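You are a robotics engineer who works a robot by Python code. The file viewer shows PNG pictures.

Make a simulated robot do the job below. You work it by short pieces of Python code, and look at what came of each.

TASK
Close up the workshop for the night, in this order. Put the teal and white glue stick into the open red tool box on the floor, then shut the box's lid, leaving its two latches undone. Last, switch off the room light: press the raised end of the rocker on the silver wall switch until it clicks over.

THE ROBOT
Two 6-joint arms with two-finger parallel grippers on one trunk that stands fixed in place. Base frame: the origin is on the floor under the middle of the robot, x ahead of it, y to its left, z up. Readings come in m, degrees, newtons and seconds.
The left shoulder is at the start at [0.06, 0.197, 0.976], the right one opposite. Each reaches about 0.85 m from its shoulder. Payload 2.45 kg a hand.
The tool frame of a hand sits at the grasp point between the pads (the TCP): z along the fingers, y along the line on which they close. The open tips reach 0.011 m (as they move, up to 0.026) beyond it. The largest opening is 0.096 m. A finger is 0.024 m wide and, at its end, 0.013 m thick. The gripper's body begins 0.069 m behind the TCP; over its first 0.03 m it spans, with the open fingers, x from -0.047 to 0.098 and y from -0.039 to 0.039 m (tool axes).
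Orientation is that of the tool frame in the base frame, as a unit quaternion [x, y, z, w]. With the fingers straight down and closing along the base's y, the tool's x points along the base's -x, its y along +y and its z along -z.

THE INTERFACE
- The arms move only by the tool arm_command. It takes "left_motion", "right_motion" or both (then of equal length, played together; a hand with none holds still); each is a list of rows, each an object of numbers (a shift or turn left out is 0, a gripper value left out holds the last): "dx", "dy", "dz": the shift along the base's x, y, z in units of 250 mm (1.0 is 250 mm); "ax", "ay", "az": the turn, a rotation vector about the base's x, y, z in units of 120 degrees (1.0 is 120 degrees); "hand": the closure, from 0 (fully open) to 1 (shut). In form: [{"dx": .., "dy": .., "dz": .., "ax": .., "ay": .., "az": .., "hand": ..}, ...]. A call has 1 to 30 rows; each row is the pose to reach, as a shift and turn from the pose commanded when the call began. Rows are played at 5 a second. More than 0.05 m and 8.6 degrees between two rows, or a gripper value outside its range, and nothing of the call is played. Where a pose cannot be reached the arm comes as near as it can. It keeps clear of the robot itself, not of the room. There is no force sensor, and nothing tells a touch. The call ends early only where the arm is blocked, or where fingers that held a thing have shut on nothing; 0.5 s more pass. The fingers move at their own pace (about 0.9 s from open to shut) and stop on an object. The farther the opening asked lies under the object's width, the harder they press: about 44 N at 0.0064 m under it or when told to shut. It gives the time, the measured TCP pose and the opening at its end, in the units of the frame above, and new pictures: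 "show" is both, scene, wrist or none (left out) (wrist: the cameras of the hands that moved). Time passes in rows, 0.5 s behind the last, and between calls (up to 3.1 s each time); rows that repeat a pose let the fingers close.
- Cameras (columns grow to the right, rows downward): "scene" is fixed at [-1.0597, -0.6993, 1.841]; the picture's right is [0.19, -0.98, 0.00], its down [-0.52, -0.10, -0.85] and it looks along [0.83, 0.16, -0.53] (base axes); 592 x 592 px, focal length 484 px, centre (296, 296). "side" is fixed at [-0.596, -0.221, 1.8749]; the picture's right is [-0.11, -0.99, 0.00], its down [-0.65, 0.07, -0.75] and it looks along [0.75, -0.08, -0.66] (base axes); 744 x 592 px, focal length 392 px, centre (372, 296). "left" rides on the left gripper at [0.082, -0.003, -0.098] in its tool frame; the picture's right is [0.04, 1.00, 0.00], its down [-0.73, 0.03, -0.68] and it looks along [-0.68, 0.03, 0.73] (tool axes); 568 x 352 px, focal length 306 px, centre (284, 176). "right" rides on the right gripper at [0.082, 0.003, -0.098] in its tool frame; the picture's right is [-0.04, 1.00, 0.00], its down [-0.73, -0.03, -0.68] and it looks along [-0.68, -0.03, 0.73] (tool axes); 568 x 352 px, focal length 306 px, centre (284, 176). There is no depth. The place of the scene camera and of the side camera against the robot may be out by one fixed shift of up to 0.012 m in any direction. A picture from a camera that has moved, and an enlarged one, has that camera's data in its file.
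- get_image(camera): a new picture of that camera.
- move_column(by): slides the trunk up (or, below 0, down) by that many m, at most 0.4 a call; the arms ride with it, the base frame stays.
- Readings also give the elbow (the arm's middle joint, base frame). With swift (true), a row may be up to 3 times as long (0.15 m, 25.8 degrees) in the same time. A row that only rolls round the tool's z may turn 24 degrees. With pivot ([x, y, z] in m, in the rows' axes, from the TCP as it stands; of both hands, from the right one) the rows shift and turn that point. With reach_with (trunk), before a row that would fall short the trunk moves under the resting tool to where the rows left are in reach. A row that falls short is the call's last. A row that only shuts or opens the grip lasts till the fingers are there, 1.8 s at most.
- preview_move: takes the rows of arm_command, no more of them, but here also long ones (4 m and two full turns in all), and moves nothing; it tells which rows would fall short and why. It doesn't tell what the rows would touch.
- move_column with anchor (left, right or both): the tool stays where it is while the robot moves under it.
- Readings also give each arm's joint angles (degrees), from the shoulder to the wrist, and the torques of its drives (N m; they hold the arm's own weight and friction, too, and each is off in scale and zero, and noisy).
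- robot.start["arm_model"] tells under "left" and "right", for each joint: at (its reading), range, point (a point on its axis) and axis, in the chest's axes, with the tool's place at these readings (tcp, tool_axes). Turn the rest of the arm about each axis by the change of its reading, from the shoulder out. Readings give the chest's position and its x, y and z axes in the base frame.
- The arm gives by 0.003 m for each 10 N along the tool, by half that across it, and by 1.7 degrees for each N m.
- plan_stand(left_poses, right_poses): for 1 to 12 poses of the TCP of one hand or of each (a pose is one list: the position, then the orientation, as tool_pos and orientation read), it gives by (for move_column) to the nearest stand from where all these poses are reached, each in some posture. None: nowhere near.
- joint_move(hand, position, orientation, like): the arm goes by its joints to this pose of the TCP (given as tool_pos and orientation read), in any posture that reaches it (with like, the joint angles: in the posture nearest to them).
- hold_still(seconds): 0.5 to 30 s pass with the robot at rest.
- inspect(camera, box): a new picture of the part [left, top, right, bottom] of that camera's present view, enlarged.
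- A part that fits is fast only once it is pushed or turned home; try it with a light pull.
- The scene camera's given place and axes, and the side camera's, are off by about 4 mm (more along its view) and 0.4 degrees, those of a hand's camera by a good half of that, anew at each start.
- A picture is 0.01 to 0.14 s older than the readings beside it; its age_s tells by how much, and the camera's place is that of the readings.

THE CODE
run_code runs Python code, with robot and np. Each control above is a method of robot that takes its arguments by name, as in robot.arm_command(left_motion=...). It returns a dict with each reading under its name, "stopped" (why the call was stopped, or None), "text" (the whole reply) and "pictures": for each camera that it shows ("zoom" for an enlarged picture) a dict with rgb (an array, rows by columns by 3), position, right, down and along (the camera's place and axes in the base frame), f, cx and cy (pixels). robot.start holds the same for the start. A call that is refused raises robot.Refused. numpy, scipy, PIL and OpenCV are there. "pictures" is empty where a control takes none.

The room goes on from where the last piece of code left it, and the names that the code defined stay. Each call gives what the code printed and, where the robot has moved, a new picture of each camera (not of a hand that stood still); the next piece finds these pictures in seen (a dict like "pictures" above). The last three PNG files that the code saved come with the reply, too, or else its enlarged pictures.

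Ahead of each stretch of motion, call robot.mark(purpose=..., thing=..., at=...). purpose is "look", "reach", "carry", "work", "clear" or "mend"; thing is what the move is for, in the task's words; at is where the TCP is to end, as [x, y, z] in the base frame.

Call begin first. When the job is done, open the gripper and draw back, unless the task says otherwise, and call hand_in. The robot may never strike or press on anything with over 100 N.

Request:
begin()

```text
The code runs in /workdir/runs/start0.
time: 0.0
left_tool_pos: [0.4147, 0.1971, 1.2058]
left_orientation: [-0.001, 1.0, 0.0, 0.0]
left_gripper_width: 0.096
left_joint angles: [-23.8, 15.1, 0.0, 58.9, -20.0, 113.0, 17.1]
left_joint torques: [-3.85, -5.18, -0.64, -4.86, -0.01, 0.11, -0.11]
left_elbow: [0.1718, 0.2601, 1.2862]
right_tool_pos: [0.4144, -0.1981, 1.2068]
right_orientation: [0.0, 1.0, 0.0, 0.0]
right_gripper_width: 0.0964
right_joint angles: [-23.8, 15.3, 0.0, 58.6, -19.9, 113.2, 17.0]
right_joint torques: [-4.24, -8.25, -0.39, -5.66, -0.11, 0.08, 0.04]
right_elbow: [0.1731, -0.2583, 1.2855]
trunk travel left (down, up): [-0.451, 0.139]
chest position: [0.0007, -0.0007, 0.9753]
chest axes: [[1.0, 0.0, -0.0005], [0.0, 1.0, 0.0], [0.0005, 0.0, 1.0]]
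at 0 s; pictures: scene, right, left, side
```

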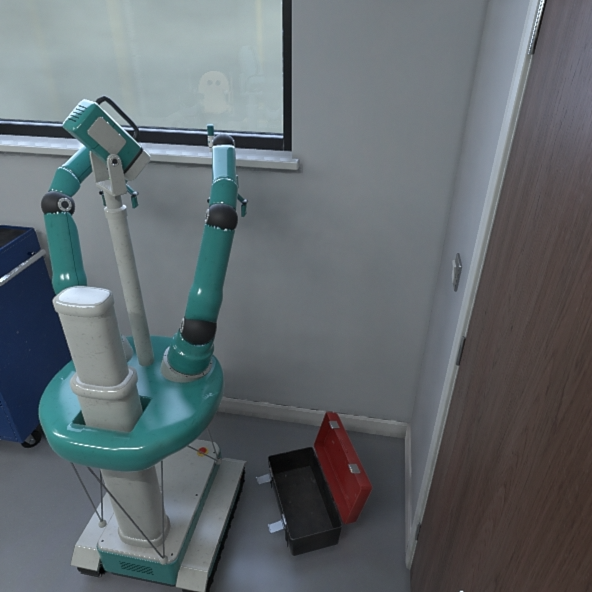

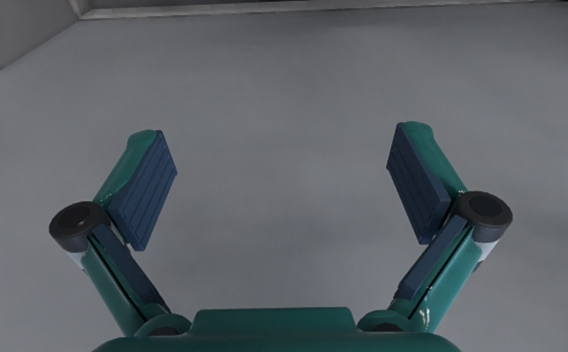

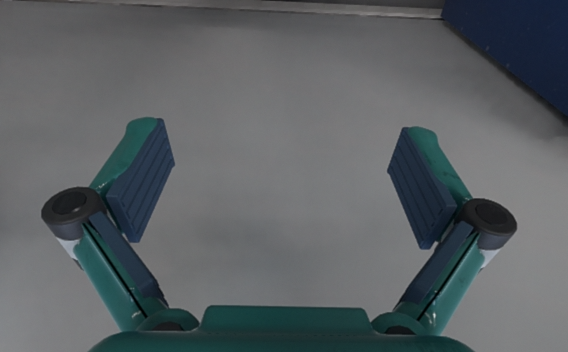

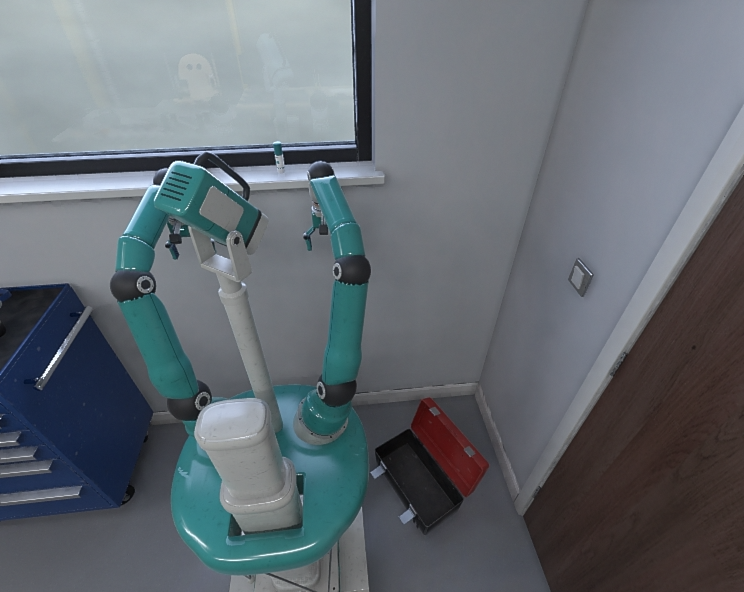

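```python
import json
from PIL import Image
print(robot.start.keys())
print(json.dumps(robot.start['arm_model'],default=lambda o:o.tolist() if hasattr(o,'tolist') else str(o)))
for k,p in robot.start['pictures'].items():
    print(k,{a:b for a,b in p.items() if a!='rgb'})
def zoom(cam,box,name=None):
    r=robot.inspect(camera=cam,box=box)
    p=r['pictures']['zoom']
    if name: Image.fromarray(p['rgb']).save(name)
    return p
g1=zoom('side',[240,120,320,200],'g1.png')
g2=zoom('scene',[175,105,245,175],'g2.png')
print({a:b for a,b in g1.items() if a!='rgb'},g1['rgb'].shape)
```

```text
dict_keys(['stopped', 'text', 'time', 'left_tool_pos', 'left_orientation', 'left_gripper_width', 'left_joint angles', 'left_joint torques', 'left_elbow', 'right_tool_pos', 'right_orientation', 'right_gripper_width', 'right_joint angles', 'right_joint torques', 'right_elbow', 'trunk travel left (down, up)', 'chest position', 'chest axes', 'pictures', 'arm_model'])
{"left": {"at": [-23.79, 15.14, 0.0, 58.94, -20.02, 112.96, 17.1], "range": [[-129.0, 129.0], [-84.0, 118.0], [0.0, 0.0], [2.0, 147.0], [-164.0, 164.0], [-115.0, 115.0], [-172.0, 172.0]], "point": [[0.0596, 0.143, -0.147], [0.0595, 0.1972, 0.0015], [0.0835, 0.2205, 0.0962], [0.1707, 0.2587, 0.3133], [0.2421, 0.2494, 0.3797], [0.4127, 0.197, 0.4556], [0.4128, 0.1971, 0.3856]], "axis": [[-0.0005, 0.3429, 0.9394], [0.4036, 0.8595, -0.3136], [0.0, 0.0, 0.0], [0.4036, 0.8595, -0.3136], [-0.8797, 0.2704, -0.3911], [0.2931, 0.9561, 0.0016], [-0.0016, -0.0011, 1.0]], "slides": [false, false, false, false, false, false, false], "tcp": [0.413, 0.1973, 0.2339], "tool_axes": [[-1.0, -0.001, -0.0016], [-0.001, 1.0, 0.0012], [0.0016, 0.0011, -1.0]]}, "right": {"at": [-23.77, 15.25, 0.0, 58.64, -19.94, 113.16, 16.99], "range": [[-129.0, 129.0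], [-84.0, 118.0], [0.0, 0.0], [2.0, 147.0], [-164.0, 164.0], [-115.0, 115.0], [-172.0, 172.0]], "point": [[0.0596, -0.143, -0.147], [0.0595, -0.1972, 0.0015], [0.0837, -0.2204, 0.0962], [0.1713, -0.2584, 0.3131], [0.2425, -0.2493, 0.3797], [0.413, -0.1973, 0.4561], [0.413, -0.1972, 0.3861]], "axis": [[0.0005, 0.3429, -0.9394], [-0.4032, 0.8597, 0.3136], [0.0, 0.0, 0.0], [-0.4032, 0.8597, 0.3136], [0.8791, 0.2686, 0.3939], [-0.2923, 0.9563, 0.0002], [0.0005, 0.0004, -1.0]], "slides": [false, false, false, false, false, false, false], "tcp": [0.4131, -0.1972, 0.2345], "tool_axes": [[-1.0, 0.0, -0.0005], [0.0, 1.0, 0.0003], [0.0005, 0.0004, -1.0]]}}
scene {'position': array([-1.0597, -0.6993,  1.841 ]), 'right': array([ 0.1872, -0.9823,  0.    ]), 'down': array([-0.5208, -0.0992, -0.8479]), 'along': array([ 0.8329,  0.1587, -0.5302]), 'f': 484.0, 'cx': 296.0, 'cy': 296.0, 'age_s': 0.097}
right {'position': array([ 0.3327, -0.1923,  1.304 ]), 'right': array([4.030e-02, 9.992e-01, 6.000e-04]), 'down': array([ 0.7342, -0.03  ,  0.6782]), 'along': array([ 0.6777, -0.0268, -0.7348]), 'f': 306.5, 'cx': 284.0, 'cy': 176.0, 'age_s': 0.089}
left {'position': array([0.3317, 0.1941, 1.3036]), 'right': array([-4.100e-02,  9.992e-01,  6.000e-04]), 'down': array([0.734 , 0.0297, 0.6785]), 'along': array([ 0.6779,  0.0283, -0.7346]), 'f': 306.5, 'cx': 284.0, 'cy': 176.0, 'age_s': 0.105}
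side {'position': array([-0.596 , -0.221 ,  1.8749]), 'right': array([-0.1086, -0.9941,  0.    ]), 'down': array([-0.6526,  0.0713, -0.7544]), 'along': array([ 0.7499, -0.0819, -0.6565]), 'f': 391.7, 'cx': 372.0, 'cy': 296.0, 'age_s': 0.11}
{'position': array([-0.596 , -0.221 ,  1.8749]), 'right': array([-0.1086, -0.9941,  0.    ]), 'down': array([-0.6526,  0.0713, -0.7544]), 'along': array([ 0.7499, -0.0819, -0.6565]), 'f': 2898.8, 'cx': 1052.8, 'cy': 1302.4, 'age_s': 0.11} (592, 744, 3)
at 0 s; pictures: g1.png, g2.png
```

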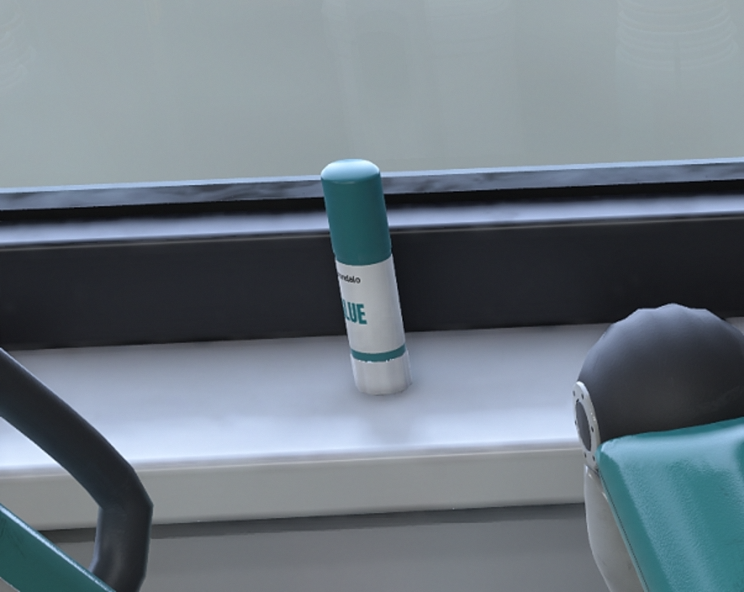

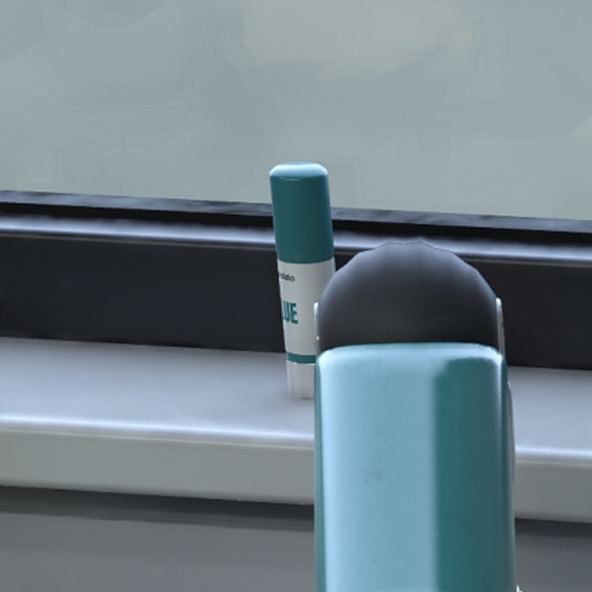

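```python
def ray(p,u,v):
    d=p['along']+p['right']*(u-p['cx'])/p['f']+p['down']*(v-p['cy'])/p['f']
    return np.array(p['position']),d/np.linalg.norm(d)
def tri(*obs):
    A=np.zeros((3,3));b=np.zeros(3);rs=[]
    for p,u,v in obs:
        o,d=ray(p,u,v);M=np.eye(3)-np.outer(d,d);A+=M;b+=M@o;rs.append((o,M))
    x=np.linalg.solve(A,b)
    return x.round(4),[round(float(np.linalg.norm(M@(x-o))),4) for o,M in rs]
def onz(p,u,v,z):
    o,d=ray(p,u,v);return (o+d*(z-o[2])/d[2]).round(4)
def onplane(p,u,v,n,c):
    o,d=ray(p,u,v);n=np.array(n);return (o+d*(c-o@n)/(d@n)).round(4)
def proj(p,x):
    r=np.array(x)-p['position'];z=r@p['along']
    return np.array([p['cx']+p['f']*(r@p['right'])/z,p['cy']+p['f']*(r@p['down'])/z])
print('top',tri((g1,350,167),(g2,298.5,168)))
print('cap edge',tri((g1,364,260),(g2,305,260)))
print('bottom',tri((g1,382,384),(g2,313,394)))
b1=zoom('side',[350,385,510,545],'b1.png')
b2=zoom('scene',[235,400,395,560],'b2.png')
```

```text
top (array([ 0.6397, -0.064 ,  1.4428]), [0.0003, 0.0003])
cap edge (array([ 0.6364, -0.0643,  1.4055]), [0.0005, 0.0005])
bottom (array([ 0.6371, -0.0629,  1.3497]), [0.0009, 0.0009])
at 0 s; pictures: b1.png, b2.png
```

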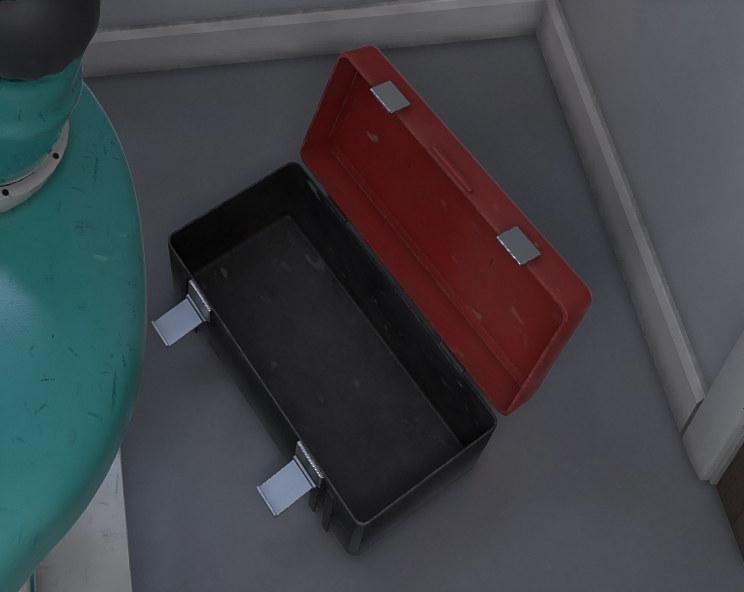

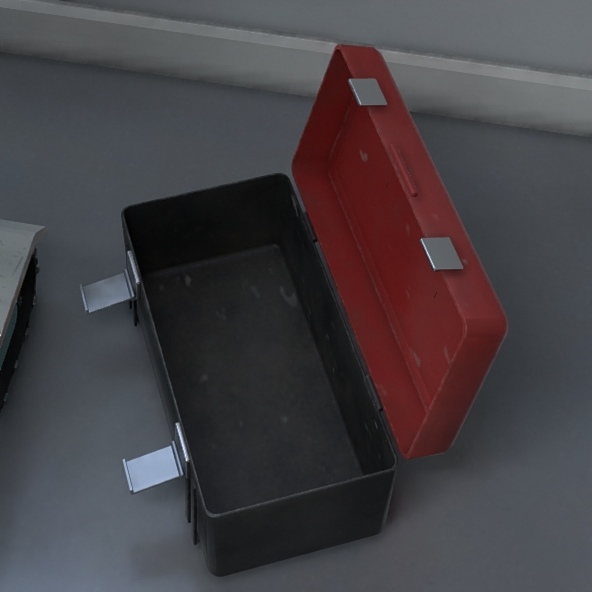

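```python
pts={'FL(front far)':((169,237),(122,211)),'BL(back far)':((296,161),(286,173)),'BR':((497,419),(397,467)),'FR':((361,527),(210,517)),
'FRbottom':((355,555),(217,577)),
'lid rim far top':((343,54),(337,45)),'lid rim near top':((567,314),(467,327)),'lid top far':((376,46),(375,48)),'lid top near':((592,296),(508,324)),
'lid rim near bottom':((505,415),(406,459)),'lid rim far bottom':((300,156),(292,168)),
'catch far':((391,97),(367,92)),'catch near':((519,246),(441,253)),
'latch near tip a':((258,487),(123,459)),'latch near tip b':((275,516),(132,493)),'latch far tip a':((152,322),(81,287)),
'hinge far':((338,210),(309,225)),'hinge near':((455,358),(377,392)),
'tab far':((432,146),(394,145)),'tab near':((472,192),(416,197)),
'floor far back':((291,215),(276,245))}
P={}
for k,(a,b) in pts.items():
    P[k],e=tri((b1,*a),(b2,*b));print(k,P[k],e)
s1=zoom('side',[552,248,612,308],'s1.png')
s2=zoom('scene',[427,242,487,302],'s2.png')
```

```text
FL(front far) [ 0.2844 -0.3273  0.1673] [0.0075, 0.0075]
BL(back far) [ 0.369  -0.5031  0.1708] [0.0052, 0.0052]
BR [ 0.0345 -0.6722  0.1573] [0.0072, 0.0072]
FR [-0.0571 -0.4964  0.1615] [0.0049, 0.0049]
FRbottom [-0.0482 -0.502   0.0444] [0.0057, 0.0057]
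lid rim far top [ 0.3935 -0.5534  0.3647] [0.0048, 0.0048]
lid rim near top [ 0.0577 -0.7244  0.3582] [0.0043, 0.0043]
lid top far [ 0.4021 -0.5961  0.3605] [0.0058, 0.0058]
lid top near [ 0.0814 -0.7633  0.3409] [0.0041, 0.0041]
lid rim near bottom [ 0.0334 -0.6794  0.1727] [0.0056, 0.0056]
lid rim far bottom [ 0.3733 -0.5091  0.1752] [0.0047, 0.0047]
catch far [ 0.3243 -0.5957  0.3713] [0.0052, 0.0052]
catch near [ 0.1312 -0.6929  0.3676] [0.0048, 0.0048]
latch near tip a [ 0.0011 -0.3948  0.1391] [0.0058, 0.0058]
latch near tip b [-0.0255 -0.41    0.1263] [0.0056, 0.0056]
latch far tip a [ 0.1994 -0.298   0.1321] [0.0057, 0.0057]
hinge far [ 0.292  -0.5415  0.1806] [0.0049, 0.0049]
hinge near [ 0.1028 -0.6414  0.1708] [0.0045, 0.0045]
tab far [ 0.2633 -0.6314  0.3617] [0.0038, 0.0038]
tab near [ 0.2028 -0.6617  0.3591] [0.005, 0.005]
floor far back [ 0.348  -0.4978  0.0697] [0.0073, 0.0073]
at 0 s; pictures: s1.png, s2.png
```

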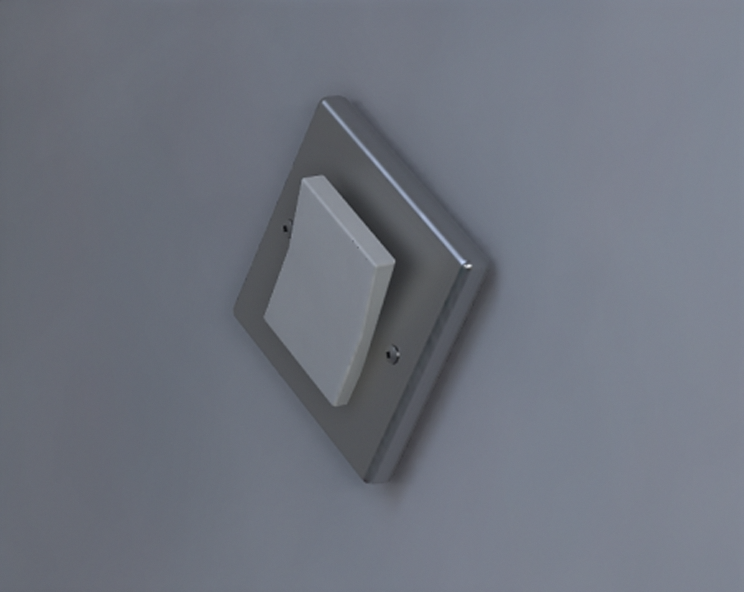

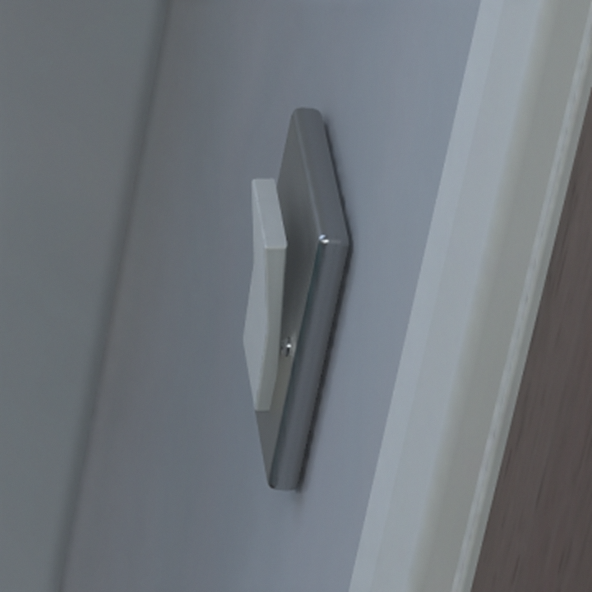

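```python
pts={'rock top far':((302,179),(252,181)),'rock top near':((376,266),(267,249)),'rock bot near':((335,407),(255,409)),'rock bot far':((264,318),(244,341)),
'plate top far':((324,101),(296,111)),'plate top near':((465,266),(324,239)),'plate bot near':((367,481),(271,486)),'screw':((392,355),(287,347))}
for k,(a,b) in pts.items():
    P[k],e=tri((s1,*a),(s2,*b));print(k,P[k],e)
c1=zoom('side',[280,140,400,260],'c1.png')
c2=zoom('scene',[200,120,320,240],'c2.png')
```

```text
rock top far [ 0.2615 -0.9154  1.1808] [0.0028, 0.0028]
rock top near [ 0.2196 -0.9163  1.1803] [0.0028, 0.0028]
rock bot near [ 0.2171 -0.9214  1.1284] [0.0027, 0.0027]
rock bot far [ 0.2611 -0.922   1.1271] [0.003, 0.003]
plate top far [ 0.2801 -0.9269  1.1955] [0.0026, 0.0026]
plate top near [ 0.2008 -0.9279  1.1944] [0.0024, 0.0024]
plate bot near [ 0.1992 -0.9271  1.1136] [0.0031, 0.0031]
screw [ 0.2095 -0.9255  1.1543] [0.0028, 0.0028]
at 0 s; pictures: c1.png, c2.png
```

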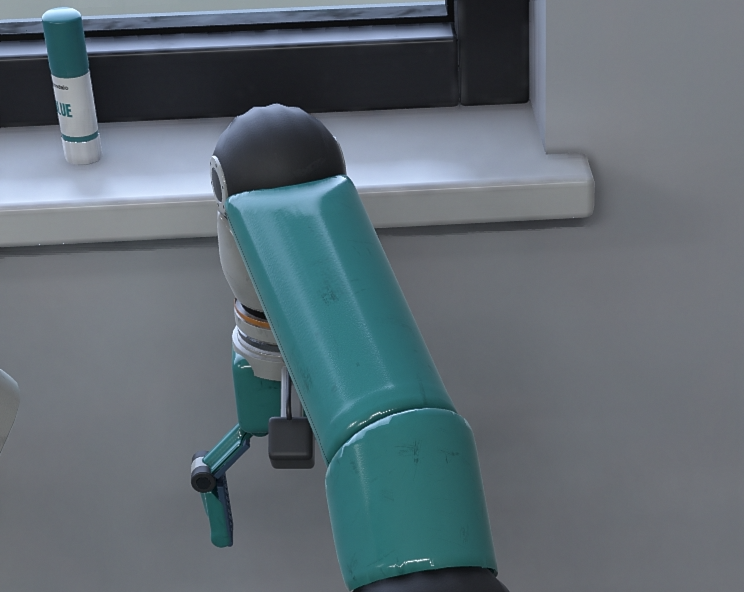

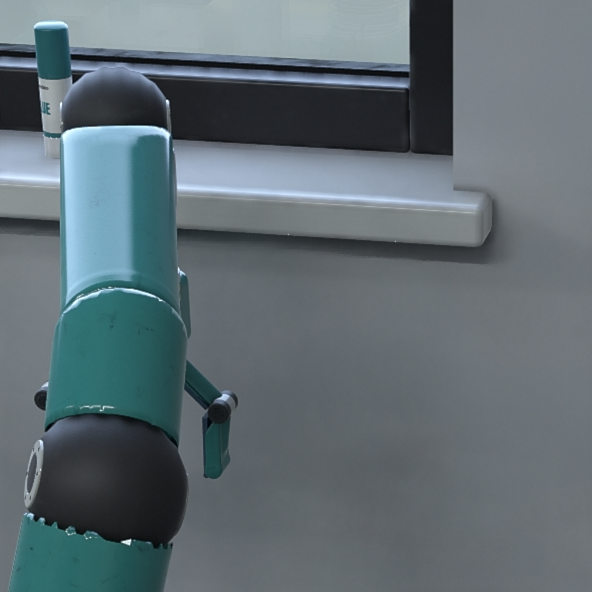

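```python
pts={'frame joint bottom':((461,105),(411,151)),'sill/wall corner':((546,153),(454,189)),'sill front low':((592,215),(481,246)),'glass corner':((447,13),(410,63))}
for k,(a,b) in pts.items():
    P[k],e=tri((c1,*a),(c2,*b));print(k,P[k],e)
tcp=np.array(robot.start['right_tool_pos'])
print(proj(c1,tcp+[0,0.048+0.0065,-0.011]),proj(c2,tcp+[0,-0.048-0.0065,-0.011]))
print('wrist',proj(c1,[0.413+0.0007+0.0002,-0.198,0.4561+0.9753]),proj(c2,[0.414,-0.198,0.4561+0.9753]))
f1=zoom('side',[440,355,520,425],'f1.png')
f2=zoom('scene',[370,395,440,465],'f2.png')
f3=zoom('right',[40,0,160,70],'f3.png')
```

```text
frame joint bottom [ 0.704  -0.3154  1.3474] [0.0001, 0.0001]
sill/wall corner [ 0.6225 -0.3646  1.3452] [0.0004, 0.0004]
sill front low [ 0.5881 -0.3911  1.3161] [0.0008, 0.0008]
glass corner [ 0.7268 -0.3097  1.4042] [0.0022, 0.0022]
[228.5731984  541.10160883] [236.64494138 482.75216914]
wrist [285.17140973 173.48110379] [134.3900464 132.1864862]
at 0 s; pictures: f1.png, f2.png, f3.png
```

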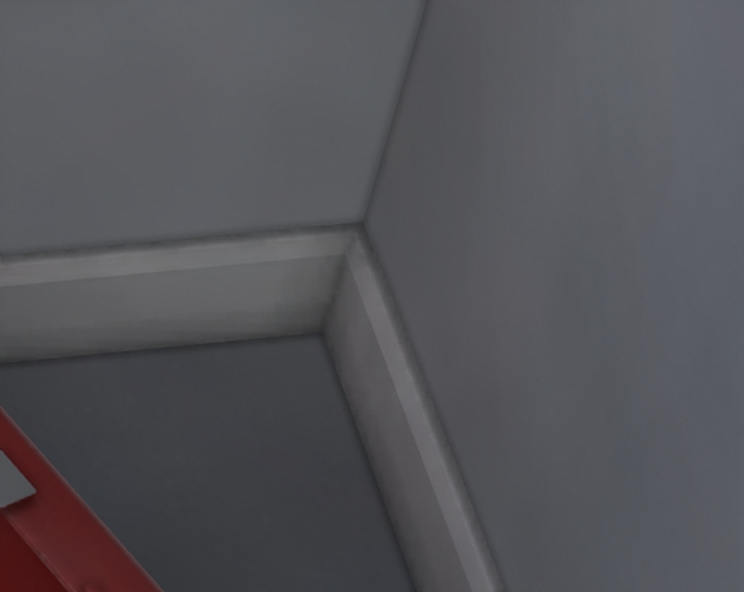

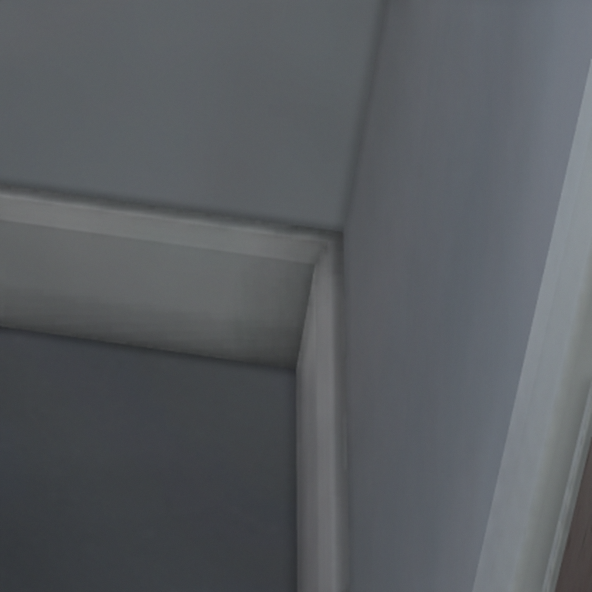

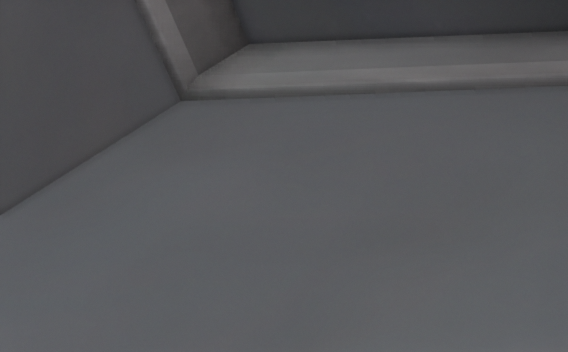

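```python
print(tri((f1,324,333),(f2,296,370)),tri((f1,324,333),(f3,249,43)),onz(f1,324,333,0),onz(f2,296,370,0),onz(f3,249,43,0))
l1=zoom('side',[100,160,250,310],'l1.png')
l2=zoom('scene',[30,120,160,250],'l2.png')
l3=zoom('side',[290,240,400,420],'l3.png')
tl=np.array(robot.start['left_tool_pos'])
for c in (l1,l2):
    print(proj(c,tl+[0,0.0545,-0.011]),proj(c,tl+[0,-0.0545,-0.011]),proj(c,robot.start['left_elbow']))
print(proj(l3,robot.start['right_elbow']),proj(c2,robot.start['right_elbow']),proj(l3,[0.0602,-0.1979,0.9768]))
```

```text
(array([ 0.5988, -0.9132,  0.054 ]), [0.0057, 0.0057]) (array([ 0.6266, -0.9304,  0.0197]), [0.0004, 0.0004]) [ 0.6399 -0.9384  0.    ] [ 0.6424 -0.9159  0.    ] [ 0.6309 -0.9413  0.    ]
[380.84759253 387.0752    ] [529.30412306 377.98354908] [208.61034886 498.75820281]
[368.86103616 399.15921585] [498.77156873 409.05828775] [145.55283183 403.09176722]
[398.90747558 104.3351837 ] [126.25606346 499.73447112] [348.37804305 483.59275858]
at 0 s; pictures: l1.png, l2.png, l3.png
```

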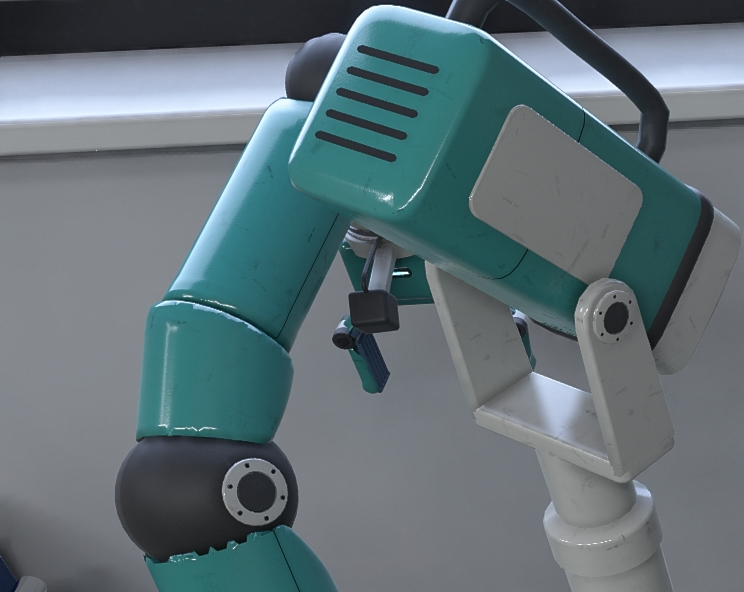

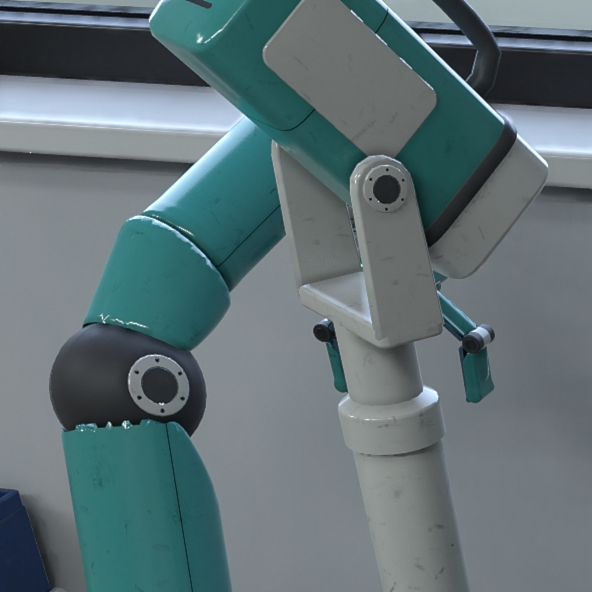

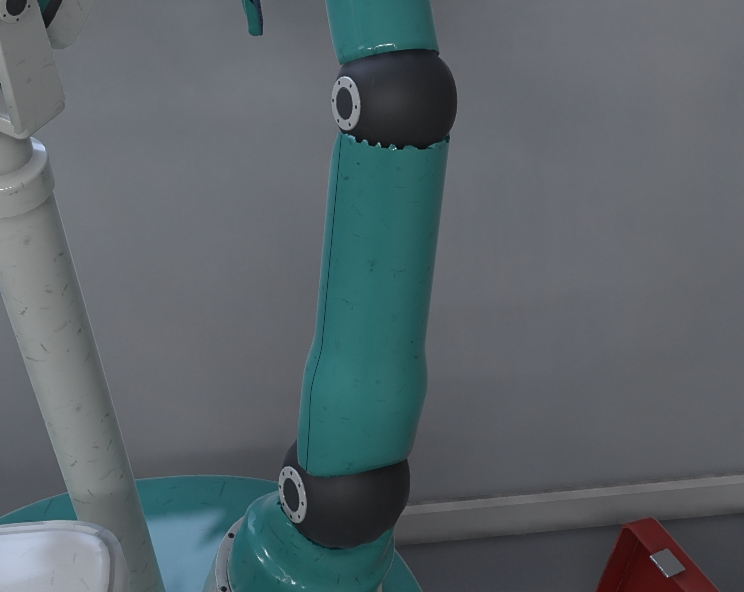

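```python
from scipy.spatial.transform import Rotation as Rot
from scipy.optimize import least_squares
S=robot.start
def camname(p):
    return 'side' if abs(p['position'][0]+0.596)<1e-3 else ('scene' if abs(p['position'][0]+1.0597)<1e-3 else 'hand')
def corr(p,x):
    n=camname(p)
    if n=='hand': return p
    k=0 if n=='side' else 6
    R=Rot.from_rotvec(x[k:k+3]).as_matrix();q=dict(p)
    for a in('right','down','along'): q[a]=R@p[a]
    q['position']=p['position']+x[k+3:k+6]+x[12:15];return q
known=[(l1,(206.5,497),S['left_elbow']),(l2,(127.5,393),S['left_elbow']),(l3,(395,101),S['right_elbow']),(c2,(106,492),S['right_elbow']),
(l3,(344.5,483),[0.0602,-0.1979,0.9768]),(c1,(279,169),[0.414,-0.198,1.4295]),(c2,(116,123),[0.414,-0.198,1.4295]),
(l1,(377,387),tl+[0,0.0545,-0.011]),(l2,(479,397),tl+[0,-0.0545,-0.011]),(c1,(223,541),tcp+[0,0.0545,-0.011]),(c2,(216,472),tcp+[0,-0.0545,-0.011])]
pairs=[(g1,(350,167),g2,(298.5,168)),(c1,(461,105),c2,(411,151)),(c1,(546,153),c2,(454,189)),
(s1,(302,179),s2,(252,181)),(s1,(376,266),s2,(267,249)),(s1,(335,407),s2,(255,409)),(s1,(392,355),s2,(287,347)),
(b1,(391,97),b2,(367,92)),(b1,(519,246),b2,(441,253)),(b1,(258,487),b2,(123,459)),(b1,(275,516),b2,(132,493)),(b1,(152,322),b2,(81,287))]
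def tri_raw(obs):
    A=np.zeros((3,3));b=np.zeros(3)
    for p,u,v in obs:
        o,d=ray(p,u,v);M=np.eye(3)-np.outer(d,d);A+=M;b+=M@o
    return np.linalg.solve(A,b)
def res(x):
    r=[]
    for p,uv,X in known:
        r+=list((proj(corr(p,x),X)-uv)/p['f']/0.0015)
    for pa,a,pb,b in pairs:
        qa,qb=corr(pa,x),corr(pb,x);X=tri_raw([(qa,*a),(qb,*b)])
        r+=list((proj(qa,X)-a)/1.5)+list((proj(qb,X)-b)/1.5)
    X=np.array([x[15],x[16],0])
    r+=list((proj(corr(f1,x),X)-(324,333))/3)+list((proj(corr(f2,x),X)-(296,370))/3)+list((proj(f3,X)-(249,43))/f3['f']/0.005)
    r+=list(x[0:3]/0.006)+list(x[6:9]/0.006)+list(x[3:6]/0.004)+list(x[9:12]/0.004)+list(x[12:15]/0.006)
    return np.array(r)
x0=np.zeros(17);x0[15:]=[0.635,-0.935]
sol=least_squares(res,x0,x_scale=0.005);XC=sol.x
print(np.degrees(XC[0:3]),XC[3:6],np.degrees(XC[6:9]),XC[9:12],XC[12:],sol.cost)
print(sol.fun.round(1))
C=lambda p:corr(p,XC)
print('glue top',tri((C(g1),350,167),(C(g2),298.5,168)),'bottom',tri((C(g1),382,384),(C(g2),313,394)))
boxpts={'FL':((169,237),(122,211)),'BL':((296,161),(286,173)),'BR':((497,419),(397,467)),'FR':((361,527),(210,517)),
'FRbottom':((355,555),(217,577)),
'lid rim far top':((343,54),(337,45)),'lid rim near top':((567,314),(467,327)),'lid top far':((376,46),(375,48)),'lid top near':((592,296),(508,324)),
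'lid rim near bottom':((505,415),(406,459)),'lid rim far bottom':((300,156),(292,168)),
'catch far':((391,97),(367,92)),'catch near':((519,246),(441,253)),
'latch near tip a':((258,487),(123,459)),'latch near tip b':((275,516),(132,493)),'latch far tip a':((152,322),(81,287)),
'hinge far':((338,210),(309,225)),'hinge near':((455,358),(377,392)),
'tab far':((432,146),(394,145)),'tab near':((472,192),(416,197)),
'floor far back':((291,215),(276,245))}
for k,(a,b) in boxpts.items():
    P[k],e=tri((C(b1),*a),(C(b2),*b));print(k,P[k],e)
for k,(a,b) in {'rock top far':((302,179),(252,181)),'rock top near':((376,266),(267,249)),'rock bot near':((335,407),(255,409)),'rock bot far':((264,318),(244,341)),
'plate top far':((324,101),(296,111)),'plate top near':((465,266),(324,239)),'plate bot near':((367,481),(271,486)),'screw':((392,355),(287,347))}.items():
    P[k],e=tri((C(s1),*a),(C(s2),*b));print(k,P[k],e)
for k,(a,b) in {'frame joint bottom':((461,105),(411,151)),'sill/wall corner':((546,153),(454,189)),'sill front low':((592,215),(481,246))}.items():
    P[k],e=tri((C(c1),*a),(C(c2),*b));print(k,P[k],e)
```

```text
[ 0.12924713  0.07023608 -0.08586455] [-0.00025815 -0.00022129 -0.00055519] [-0.35444618  0.15827783 -0.2380907 ] [-0.000271   -0.00098979  0.00080854] [-1.19059267e-03 -2.72492556e-03  5.70031162e-04  6.32912581e-01
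 -9.37977435e-01] 6.572688655450986
[-0.8  0.3 -0.8 -0.6 -0.   0.4  0.  -0.6  0.7 -1.1 -0.1  1.5 -0.1  0.5
  0.1 -0.5  0.4  0.4  0.2 -1.   0.4  0.3 -0.1  0.2  0.2 -0.1  0.1 -0.5
 -0.1  0.5  0.  -0.1  0.   0.2 -0.2  0.4  0.2 -0.2 -0.1  0.2  0.1 -0.
  0.1 -0.3 -0.2  0.4 -0.  -0.  -0.   0.2 -0.2  0.3  0.2 -0.2  0.  -0.
 -0.1  0.1 -0.1  0.2  0.1 -0.1 -0.   0.   0.   0.  -0.1  0.1  0.1 -0.
  0.1  0.1  0.1  0.1  0.7  0.3  0.4  0.2 -0.2 -1.   0.5 -0.7 -0.1 -0.1
 -0.1 -0.1 -0.2  0.2 -0.2 -0.5  0.1]
glue top (array([ 0.6814, -0.0622,  1.426 ]), [0.0001, 0.0001]) bottom (array([ 0.6795, -0.0609,  1.3298]), [0.0007, 0.0007])
FL [ 0.3103 -0.3343  0.1176] [0.0022, 0.0022]
BL [ 0.3964 -0.5151  0.1221] [0.0001, 0.0001]
BR [ 0.0498 -0.687   0.1145] [0.0017, 0.0017]
FR [-0.044  -0.5068  0.1196] [0.0006, 0.0006]
FRbottom [-0.0341 -0.5128 -0.0026] [0.0001, 0.0001]
lid rim far top [ 0.4195 -0.5663  0.324 ] [0.0001, 0.0001]
lid rim near top [ 0.0718 -0.7396  0.3237] [0.0007, 0.0007]
lid top far [ 0.4282 -0.6102  0.3198] [0.0011, 0.0011]
lid top near [ 0.096  -0.7795  0.3057] [0.0009, 0.0009]
lid rim near bottom [ 0.0483 -0.6943  0.1309] [0.0001, 0.0001]
lid rim far bottom [ 0.4007 -0.5213  0.1269] [0.0006, 0.0006]
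catch far [ 0.3475 -0.6094  0.3324] [0.0005, 0.0005]
catch near [ 0.1475 -0.7078  0.3322] [0.0001, 0.0001]
latch near tip a [ 0.0167 -0.4029  0.0945] [0.0002, 0.0002]
latch near tip b [-0.0108 -0.4185  0.0818] [0.0, 0.0]
latch far tip a [ 0.2224 -0.3041  0.0826] [0.0002, 0.0002]
hinge far [ 0.316  -0.5543  0.1341] [0.0004, 0.0004]
hinge near [ 0.12   -0.6557  0.1279] [0.0009, 0.0009]
tab far [ 0.284  -0.6456  0.3239] [0.001, 0.001]
tab near [ 0.2216 -0.6763  0.3221] [0.0001, 0.0001]
floor far back [ 0.3758 -0.5099  0.0166] [0.0018, 0.0018]
rock top far [ 0.2731 -0.9305  1.1691] [0.0001, 0.0001]
rock top near [ 0.2303 -0.9311  1.1689] [0.0001, 0.0001]
rock bot near [ 0.2282 -0.9366  1.116 ] [0.0002, 0.0002]
rock bot far [ 0.2732 -0.9375  1.1143] [0.0001, 0.0001]
plate top far [ 0.2919 -0.9422  1.1841] [0.0001, 0.0001]
plate top near [ 0.2108 -0.9426  1.1835] [0.0004, 0.0004]
plate bot near [ 0.21   -0.9424  1.101 ] [0.0001, 0.0001]
screw [ 0.2201 -0.9405  1.1425] [0.0001, 0.0001]
frame joint bottom [ 0.738  -0.3219  1.3312] [0.0005, 0.0005]
sill/wall corner [ 0.6521 -0.3722  1.33  ] [0.0001, 0.0001]
sill front low [ 0.6161 -0.3992  1.3007] [0.0, 0.0]
at 0 s; pictures: none, as the robot has not moved
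```

```python
AM=S['arm_model']['right']
def fk(q,cz=0.9753,full=False):
    T=np.eye(4);pts=[]
    for i in range(7):
        p=np.array(AM['point'][i]);a=np.array(AM['axis'][i])
        pts.append(T[:3,:3]@p+T[:3,3])
        if np.linalg.norm(a)<.5: continue
        R=Rot.from_rotvec(a/np.linalg.norm(a)*np.radians(q[i]-AM['at'][i])).as_matrix()
        M=np.eye(4);M[:3,:3]=R;M[:3,3]=p-R@p;T=T@M
    off=np.array([0.0007,-0.0007,cz])
    pos=T[:3,:3]@np.array(AM['tcp'])+T[:3,3]+off
    R=T[:3,:3]@np.array(AM['tool_axes']).T
    return (pos,R,np.array(pts)+off) if full else (pos,R)
idx=[0,1,3,4,5,6];lo=np.array([AM['range'][i][0] for i in idx]);hi=np.array([AM['range'][i][1] for i in idx])
def ik(pos,R,q0,cz=0.9753):
    def f(x):
        q=np.zeros(7);q[idx]=x;p,Rr=fk(q,cz)
        return np.r_[(p-pos)*100,Rot.from_matrix(Rr@R.T).as_rotvec()*20]
    s=least_squares(f,np.clip(np.array(q0)[idx],lo+.01,hi-.01),bounds=(lo,hi));q=np.zeros(7);q[idx]=s.x
    return q,np.linalg.norm(s.fun)
def frame(z,x):
    z=np.array(z,float);z/=np.linalg.norm(z);x=np.array(x,float);x-=z*(x@z);x/=np.linalg.norm(x)
    return np.c_[x,np.cross(z,x),z]
def dirv(az,el):
    az,el=np.radians([az,el]);return np.array([np.cos(el)*np.cos(az),np.cos(el)*np.sin(az),np.sin(el)])
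np.set_printoptions(suppress=True,precision=4,linewidth=160)
q0=np.array(S['right_joint angles'])
Rg=frame(dirv(10,-12),[0,0,-1])
for p in ([0.57,-0.08,1.41],[0.668,-0.064,1.385],[0.668,-0.064,1.41]):
    print(ik(np.array(p),Rg,q0))
for cz in (0.525,0.575,0.65):
  for az in (27,207):
    print(cz,az,ik(np.array([0.178,-0.51,0.035]),frame([0,0,-1],dirv(az,0)),[60,80,0,90,0,30,90 if az==27 else -90],cz))
d1=zoom('side',[425,395,495,475],'d1.png')
d2=zoom('scene',[310,405,380,500],'d2.png')
d3=zoom('scene',[30,300,330,592],'d3.png')
```

```text
(array([-38.9475,  13.7558,   0.    ,  61.7382, -50.1995,  44.3358,  29.8268]), np.float64(2.787187313961695e-14))
(array([-31.9589,  32.1425,   0.    ,  38.2925, -39.4579,  43.203 ,  17.8142]), np.float64(1.9538643715222162e-14))
(array([-32.7798,  42.4215,   0.    ,  13.1555, -32.8535,  55.1109,   7.1093]), np.float64(0.28671519441201476))
0.525 27 (array([ 72.9771,  62.0749,   0.    , 102.6789, -92.7894,   5.897 , 172.    ]), np.float64(1.386075780154881))
0.525 207 (array([  73.0502,   61.9603,    0.    ,  106.6577, -143.5652,    9.732 ,   42.9267]), np.float64(1.2079440344985122e-12))
0.575 27 (array([ 73.6416,  70.6827,   0.    ,  93.9192, -93.4285,   5.725 , 172.    ]), np.float64(1.3335663527182626))
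0.575 207 (array([  73.736 ,   70.4365,    0.    ,   97.9165, -143.9634,    9.4373,   42.649 ]), np.float64(5.479007021060865e-14))
0.65 27 (array([ 74.5959,  83.85  ,   0.    ,  79.084 , -94.4042,   5.3865, 172.    ]), np.float64(0.7215352742967662))
0.65 207 (array([  74.6694,   83.5274,    0.    ,   81.5423, -130.3408,    6.8644,   27.9745]), np.float64(4.402406970985807e-11))
at 0 s; pictures: d1.png, d2.png, d3.png
```

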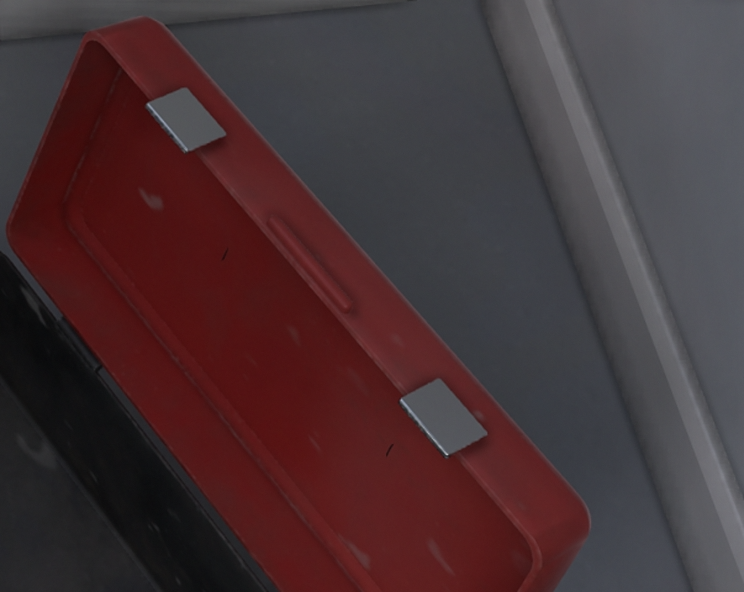

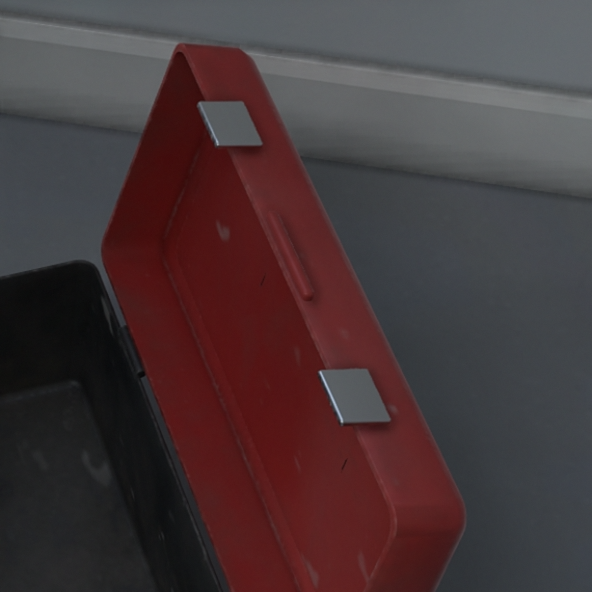

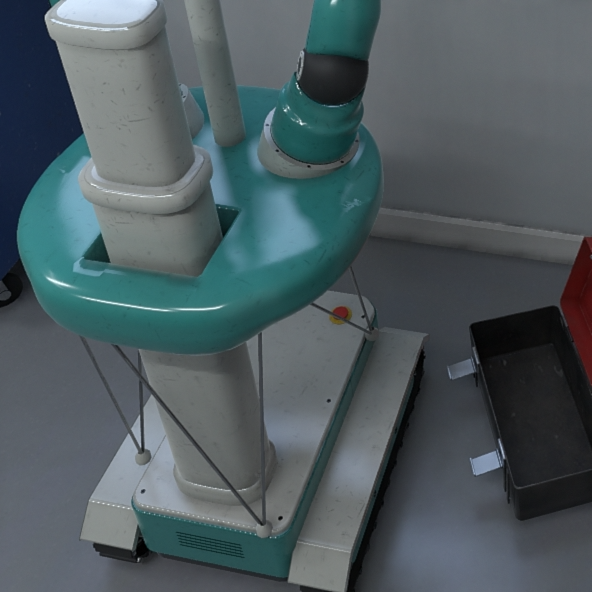

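```python
from scipy.spatial.transform import Slerp
cur={'p':np.array(S['right_tool_pos']),'R':Rot.from_quat(S['right_orientation']).as_matrix(),'q':q0.copy(),'cz':S['chest position'][2]}
def upd(r,quiet=False):
    cur['p']=np.array(r['right_tool_pos']);cur['R']=Rot.from_quat(r['right_orientation']).as_matrix();cur['q']=np.array(r['right_joint angles']);cur['cz']=r['chest position'][2]
    if not quiet: print('t',r['time'],'stopped',r['stopped'],'p',cur['p'],'z',cur['R'][:,2],'x',cur['R'][:,0],'w',r['right_gripper_width'],'q',cur['q'],'tau',r['right_joint torques'],'cz',cur['cz'])
def ease(n,a=0.25):
    t=np.linspace(0,1,2001);v=np.minimum(1,np.minimum(t,1-t)/a);v=np.sin(v*np.pi/2);s=np.cumsum(v);s=(s-s[0])/(s[-1]-s[0])
    return np.interp(np.arange(1,n+1)/n,t,s)
def torows(poses):
    rows=[];pp,pR=cur['p'],cur['R'];ms=ma=0
    for p,R,h in poses:
        d=(p-cur['p'])/0.25;a=np.degrees(Rot.from_matrix(R@cur['R'].T).as_rotvec())/120
        row=dict(dx=float(d[0]),dy=float(d[1]),dz=float(d[2]),ax=float(a[0]),ay=float(a[1]),az=float(a[2]))
        if h is not None: row['hand']=float(h)
        rows.append(row);ms=max(ms,np.linalg.norm(p-pp));ma=max(ma,np.degrees(Rot.from_matrix(R@pR.T).magnitude()));pp,pR=p,R
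    print(len(rows),'rows, max step',round(ms,4),round(ma,2));return rows
def slerp(R0,R1,s): return Rot.from_rotvec(Rot.from_matrix(R1@R0.T).as_rotvec()*s).as_matrix()@R0
def simq(poses,q=None,cz=None,every=1):
    q=cur['q'] if q is None else q;cz=cur['cz'] if cz is None else cz
    for i,(p,R,h) in enumerate(poses):
        q,e=ik(p,R,q,cz)
        if i%every==0 or i==len(poses)-1: print(i,p.round(3),q.round(0),round(e,3))
    return q
Rg=frame(dirv(10,-8),[0,0,-1]);G=np.array([0.680,-0.0615,1.374])
pre=G-Rg[:,2]*0.12
w0=cur['p']-cur['R'][:,2]*0.17;w1=pre-Rg[:,2]*0.17
poses=[]
for s in ease(14):
    R=slerp(cur['R'],Rg,s);poses.append((w0+(w1-w0)*s+R[:,2]*0.17,R,0.3*s))
simq(poses);rows=torows(poses);print(robot.preview_move(right_motion=rows)['text'])
```

```text
0 [ 0.419 -0.196  1.208] [-24.  15.   0.  60. -20. 111.  17.] 0.0
1 [ 0.431 -0.19   1.211] [-25.  14.   0.  61. -21. 107.  17.] 0.0
2 [ 0.448 -0.181  1.216] [-26.  14.   0.  62. -23. 101.  18.] 0.0
3 [ 0.467 -0.171  1.226] [-28.  13.   0.  63. -24.  94.  18.] 0.0
4 [ 0.485 -0.161  1.237] [-29.  12.   0.  65. -26.  87.  19.] 0.0
5 [ 0.501 -0.151  1.251] [-30.  11.   0.  66. -29.  80.  20.] 0.0
6 [ 0.517 -0.141  1.267] [-32.  10.   0.  68. -31.  73.  22.] 0.0
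7 [ 0.53  -0.13   1.286] [-33.  10.   0.  69. -35.  66.  23.] 0.0
8 [ 0.541 -0.12   1.306] [-34.   9.   0.  71. -38.  59.  26.] 0.0
9 [ 0.55  -0.11   1.327] [-35.   9.   0.  72. -43.  52.  29.] 0.0
10 [ 0.557 -0.1    1.35 ] [-37.   9.   0.  73. -48.  46.  33.] 0.0
11 [ 0.561 -0.09   1.371] [-37.   9.   0.  75. -54.  40.  37.] 0.0
12 [ 0.563 -0.084  1.385] [-38.   9.   0.  75. -60.  37.  41.] 0.0
13 [ 0.563 -0.082  1.391] [-38.   9.   0.  75. -62.  36.  43.] 0.0
14 rows, max step 0.0257 7.2
every row is in reach
at 0 s; pictures: scene, side
```

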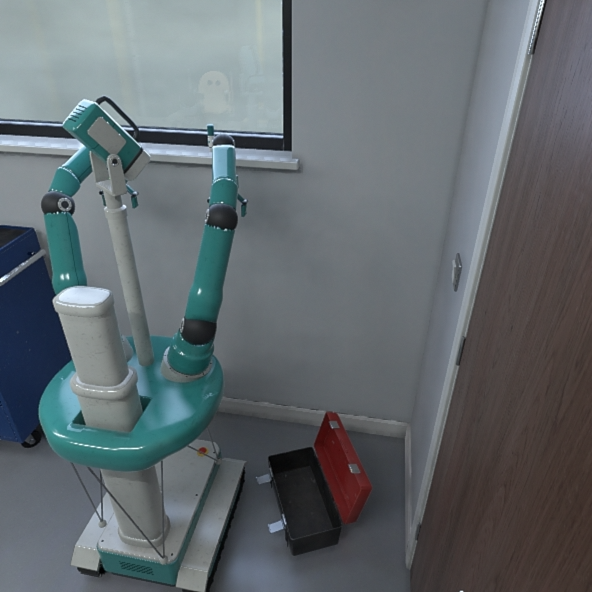

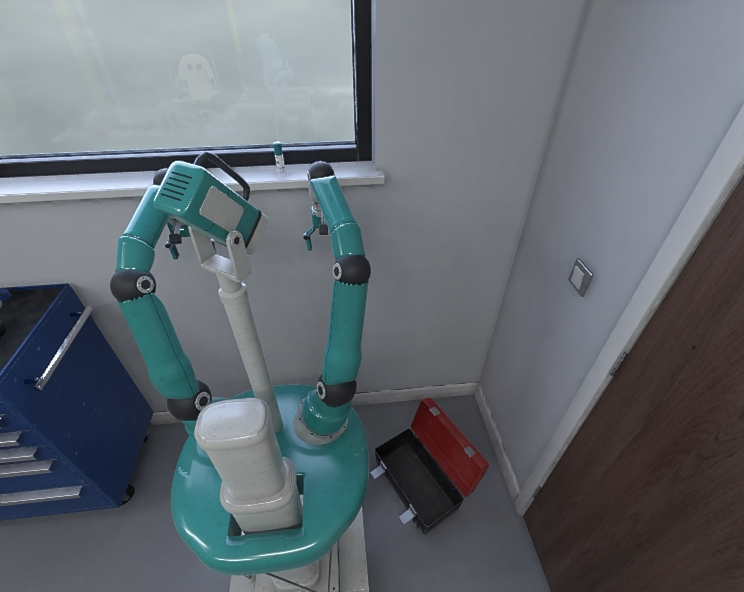

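```python
robot.mark(purpose='reach',thing='teal and white glue stick',at=[0.669,-0.063,1.376])
r=robot.arm_command(right_motion=rows);upd(r)
```

```text
t 4.0 stopped None p [ 0.5626 -0.0814  1.3924] z [ 0.9758  0.1689 -0.139 ] x [-0.1364 -0.0273 -0.9903] w 0.0671 q [-38.5   8.8   0.   74.4 -61.3  36.4  42.1] tau [-3.58, -6.53, -0.41, -7.29, -0.65, -0.97, -0.04] cz 0.9753
at 4 s; pictures: scene, right, side
```

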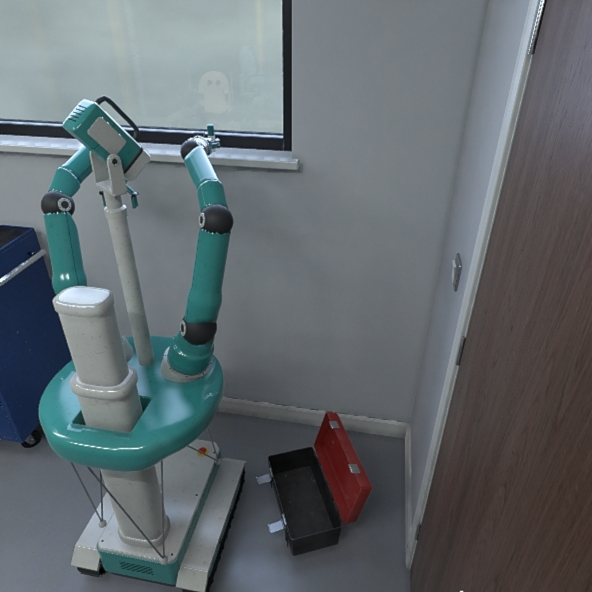

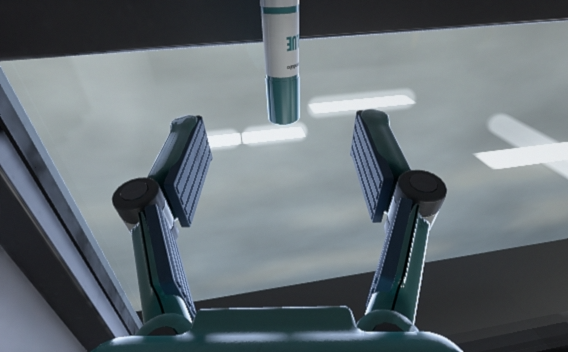

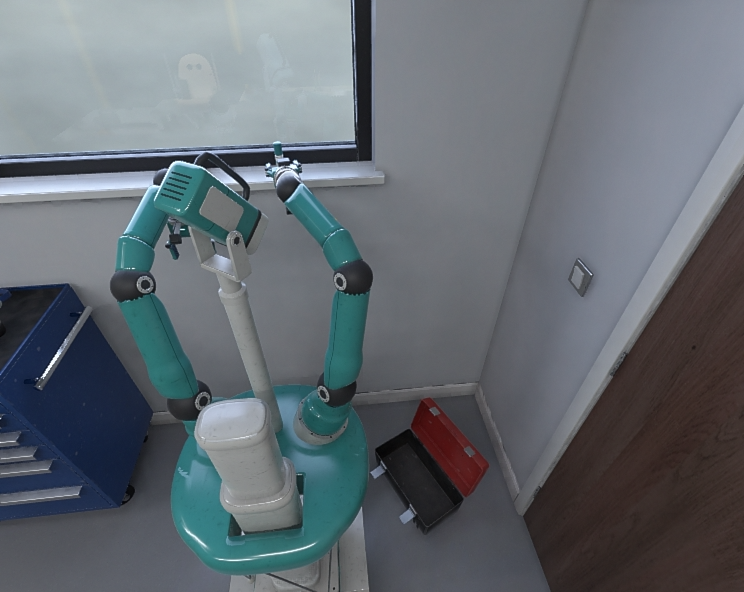

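```python
h1=zoom('right',[170,0,400,142],'h1.png')
h0=seen['right']
print({a:b for a,b in h1.items() if a!='rgb'})
print(proj(h1,[0.680-0.0123,-0.0615-0.002,1.426]),proj(h1,[0.680-0.0123,-0.0635,1.388]))
```

```text
{'position': array([ 0.4557, -0.0963,  1.326 ]), 'right': array([-0.1648,  0.9857,  0.0372]), 'down': array([-0.559 , -0.1244,  0.8198]), 'along': array([0.8126, 0.1143, 0.5715]), 'f': 756.8, 'cx': 281.5, 'cy': 434.6, 'age_s': 0.108}
[285.1136 302.7977] [280.4254 177.7654]
at 4 s; pictures: h1.png
```

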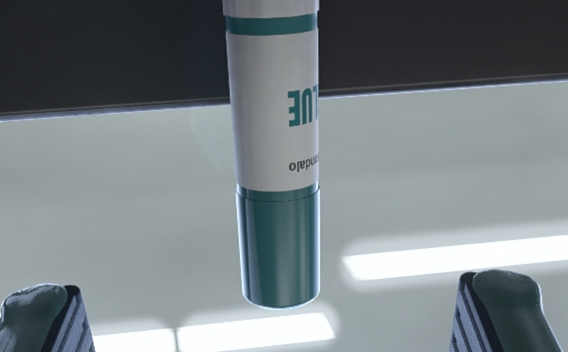

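```python
print('label top front',tri((h1,278,191),(C(g1),364,265),(C(g2),305,263)))
print('band front',tri((h1,272,26),(C(g1),378,357)))
print('E',tri((h1,294,108),(C(g1),362,313),(C(g2),294,313)))
# diameter
o,dl=ray(h1,231,100);o,dr=ray(h1,319,100);ang=np.arccos(dl@dr);m=(dl+dr)/2
for X in (0.675,0.68): 
    t=(X-o[0])/m[0];print(X,o+m*t,2*t*np.sin(ang/2))
o,dl=ray(C(g1),342,312);o,dr=ray(C(g1),400,303);print(np.arccos(dl@dr)*np.linalg.norm(G-o))
```

```text
label top front (array([ 0.6657, -0.065 ,  1.3902]), [0.0009, 0.0015, 0.002])
band front (array([ 0.6633, -0.0642,  1.3499]), [0.0007, 0.0007])
E (array([ 0.6646, -0.0599,  1.369 ]), [0.0004, 0.0005, 0.0009])
0.675 [ 0.675  -0.0631  1.3691] 0.024031355848045038
0.68 [ 0.68   -0.0623  1.3701] 0.024579266378096223
0.025471139791848382
at 4 s; pictures: none, as the robot has not moved
```

```python
G=np.array([0.677,-0.0627,1.375]);pg=G-Rg[:,2]*0.011
poses=[(cur['p']+(pg-cur['p'])*s,slerp(cur['R'],Rg,s),0.3) for s in ease(7,0.4)]
simq(poses,every=10);rows=torows(poses);pv=robot.preview_move(right_motion=rows)['text'];print(pv)
if pv.startswith('every row'):
    rows.append(dict(rows[-1],hand=1.0))
    robot.mark(purpose='reach',thing='teal and white glue stick',at=pg.tolist())
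    r=robot.arm_command(right_motion=rows);upd(r)
    k1=zoom('side',[240,120,320,200],'k1.png');k2=zoom('scene',[175,105,245,175],'k2.png')
```

```text
0 [ 0.568 -0.08   1.392] [-38.  10.   0.  74. -61.  36.  42.] 0.0
6 [ 0.666 -0.065  1.377] [-31.  27.   0.  52. -49.  33.  29.] 0.0
7 rows, max step 0.0214 0.05
every row is in reach
t 6.7 stopped None p [ 0.6658 -0.0628  1.3776] z [ 0.9737  0.1767 -0.1439] x [-0.1429 -0.0185 -0.9896] w 0.0243 q [-31.4  27.1   0.   51.1 -47.5  33.6  27.7] tau [-5.29, -12.07, -0.05, -7.64, -0.5, -1.37, 0.02] cz 0.9752
at 7 s; pictures: scene, right, side, k1.png, k2.png
```

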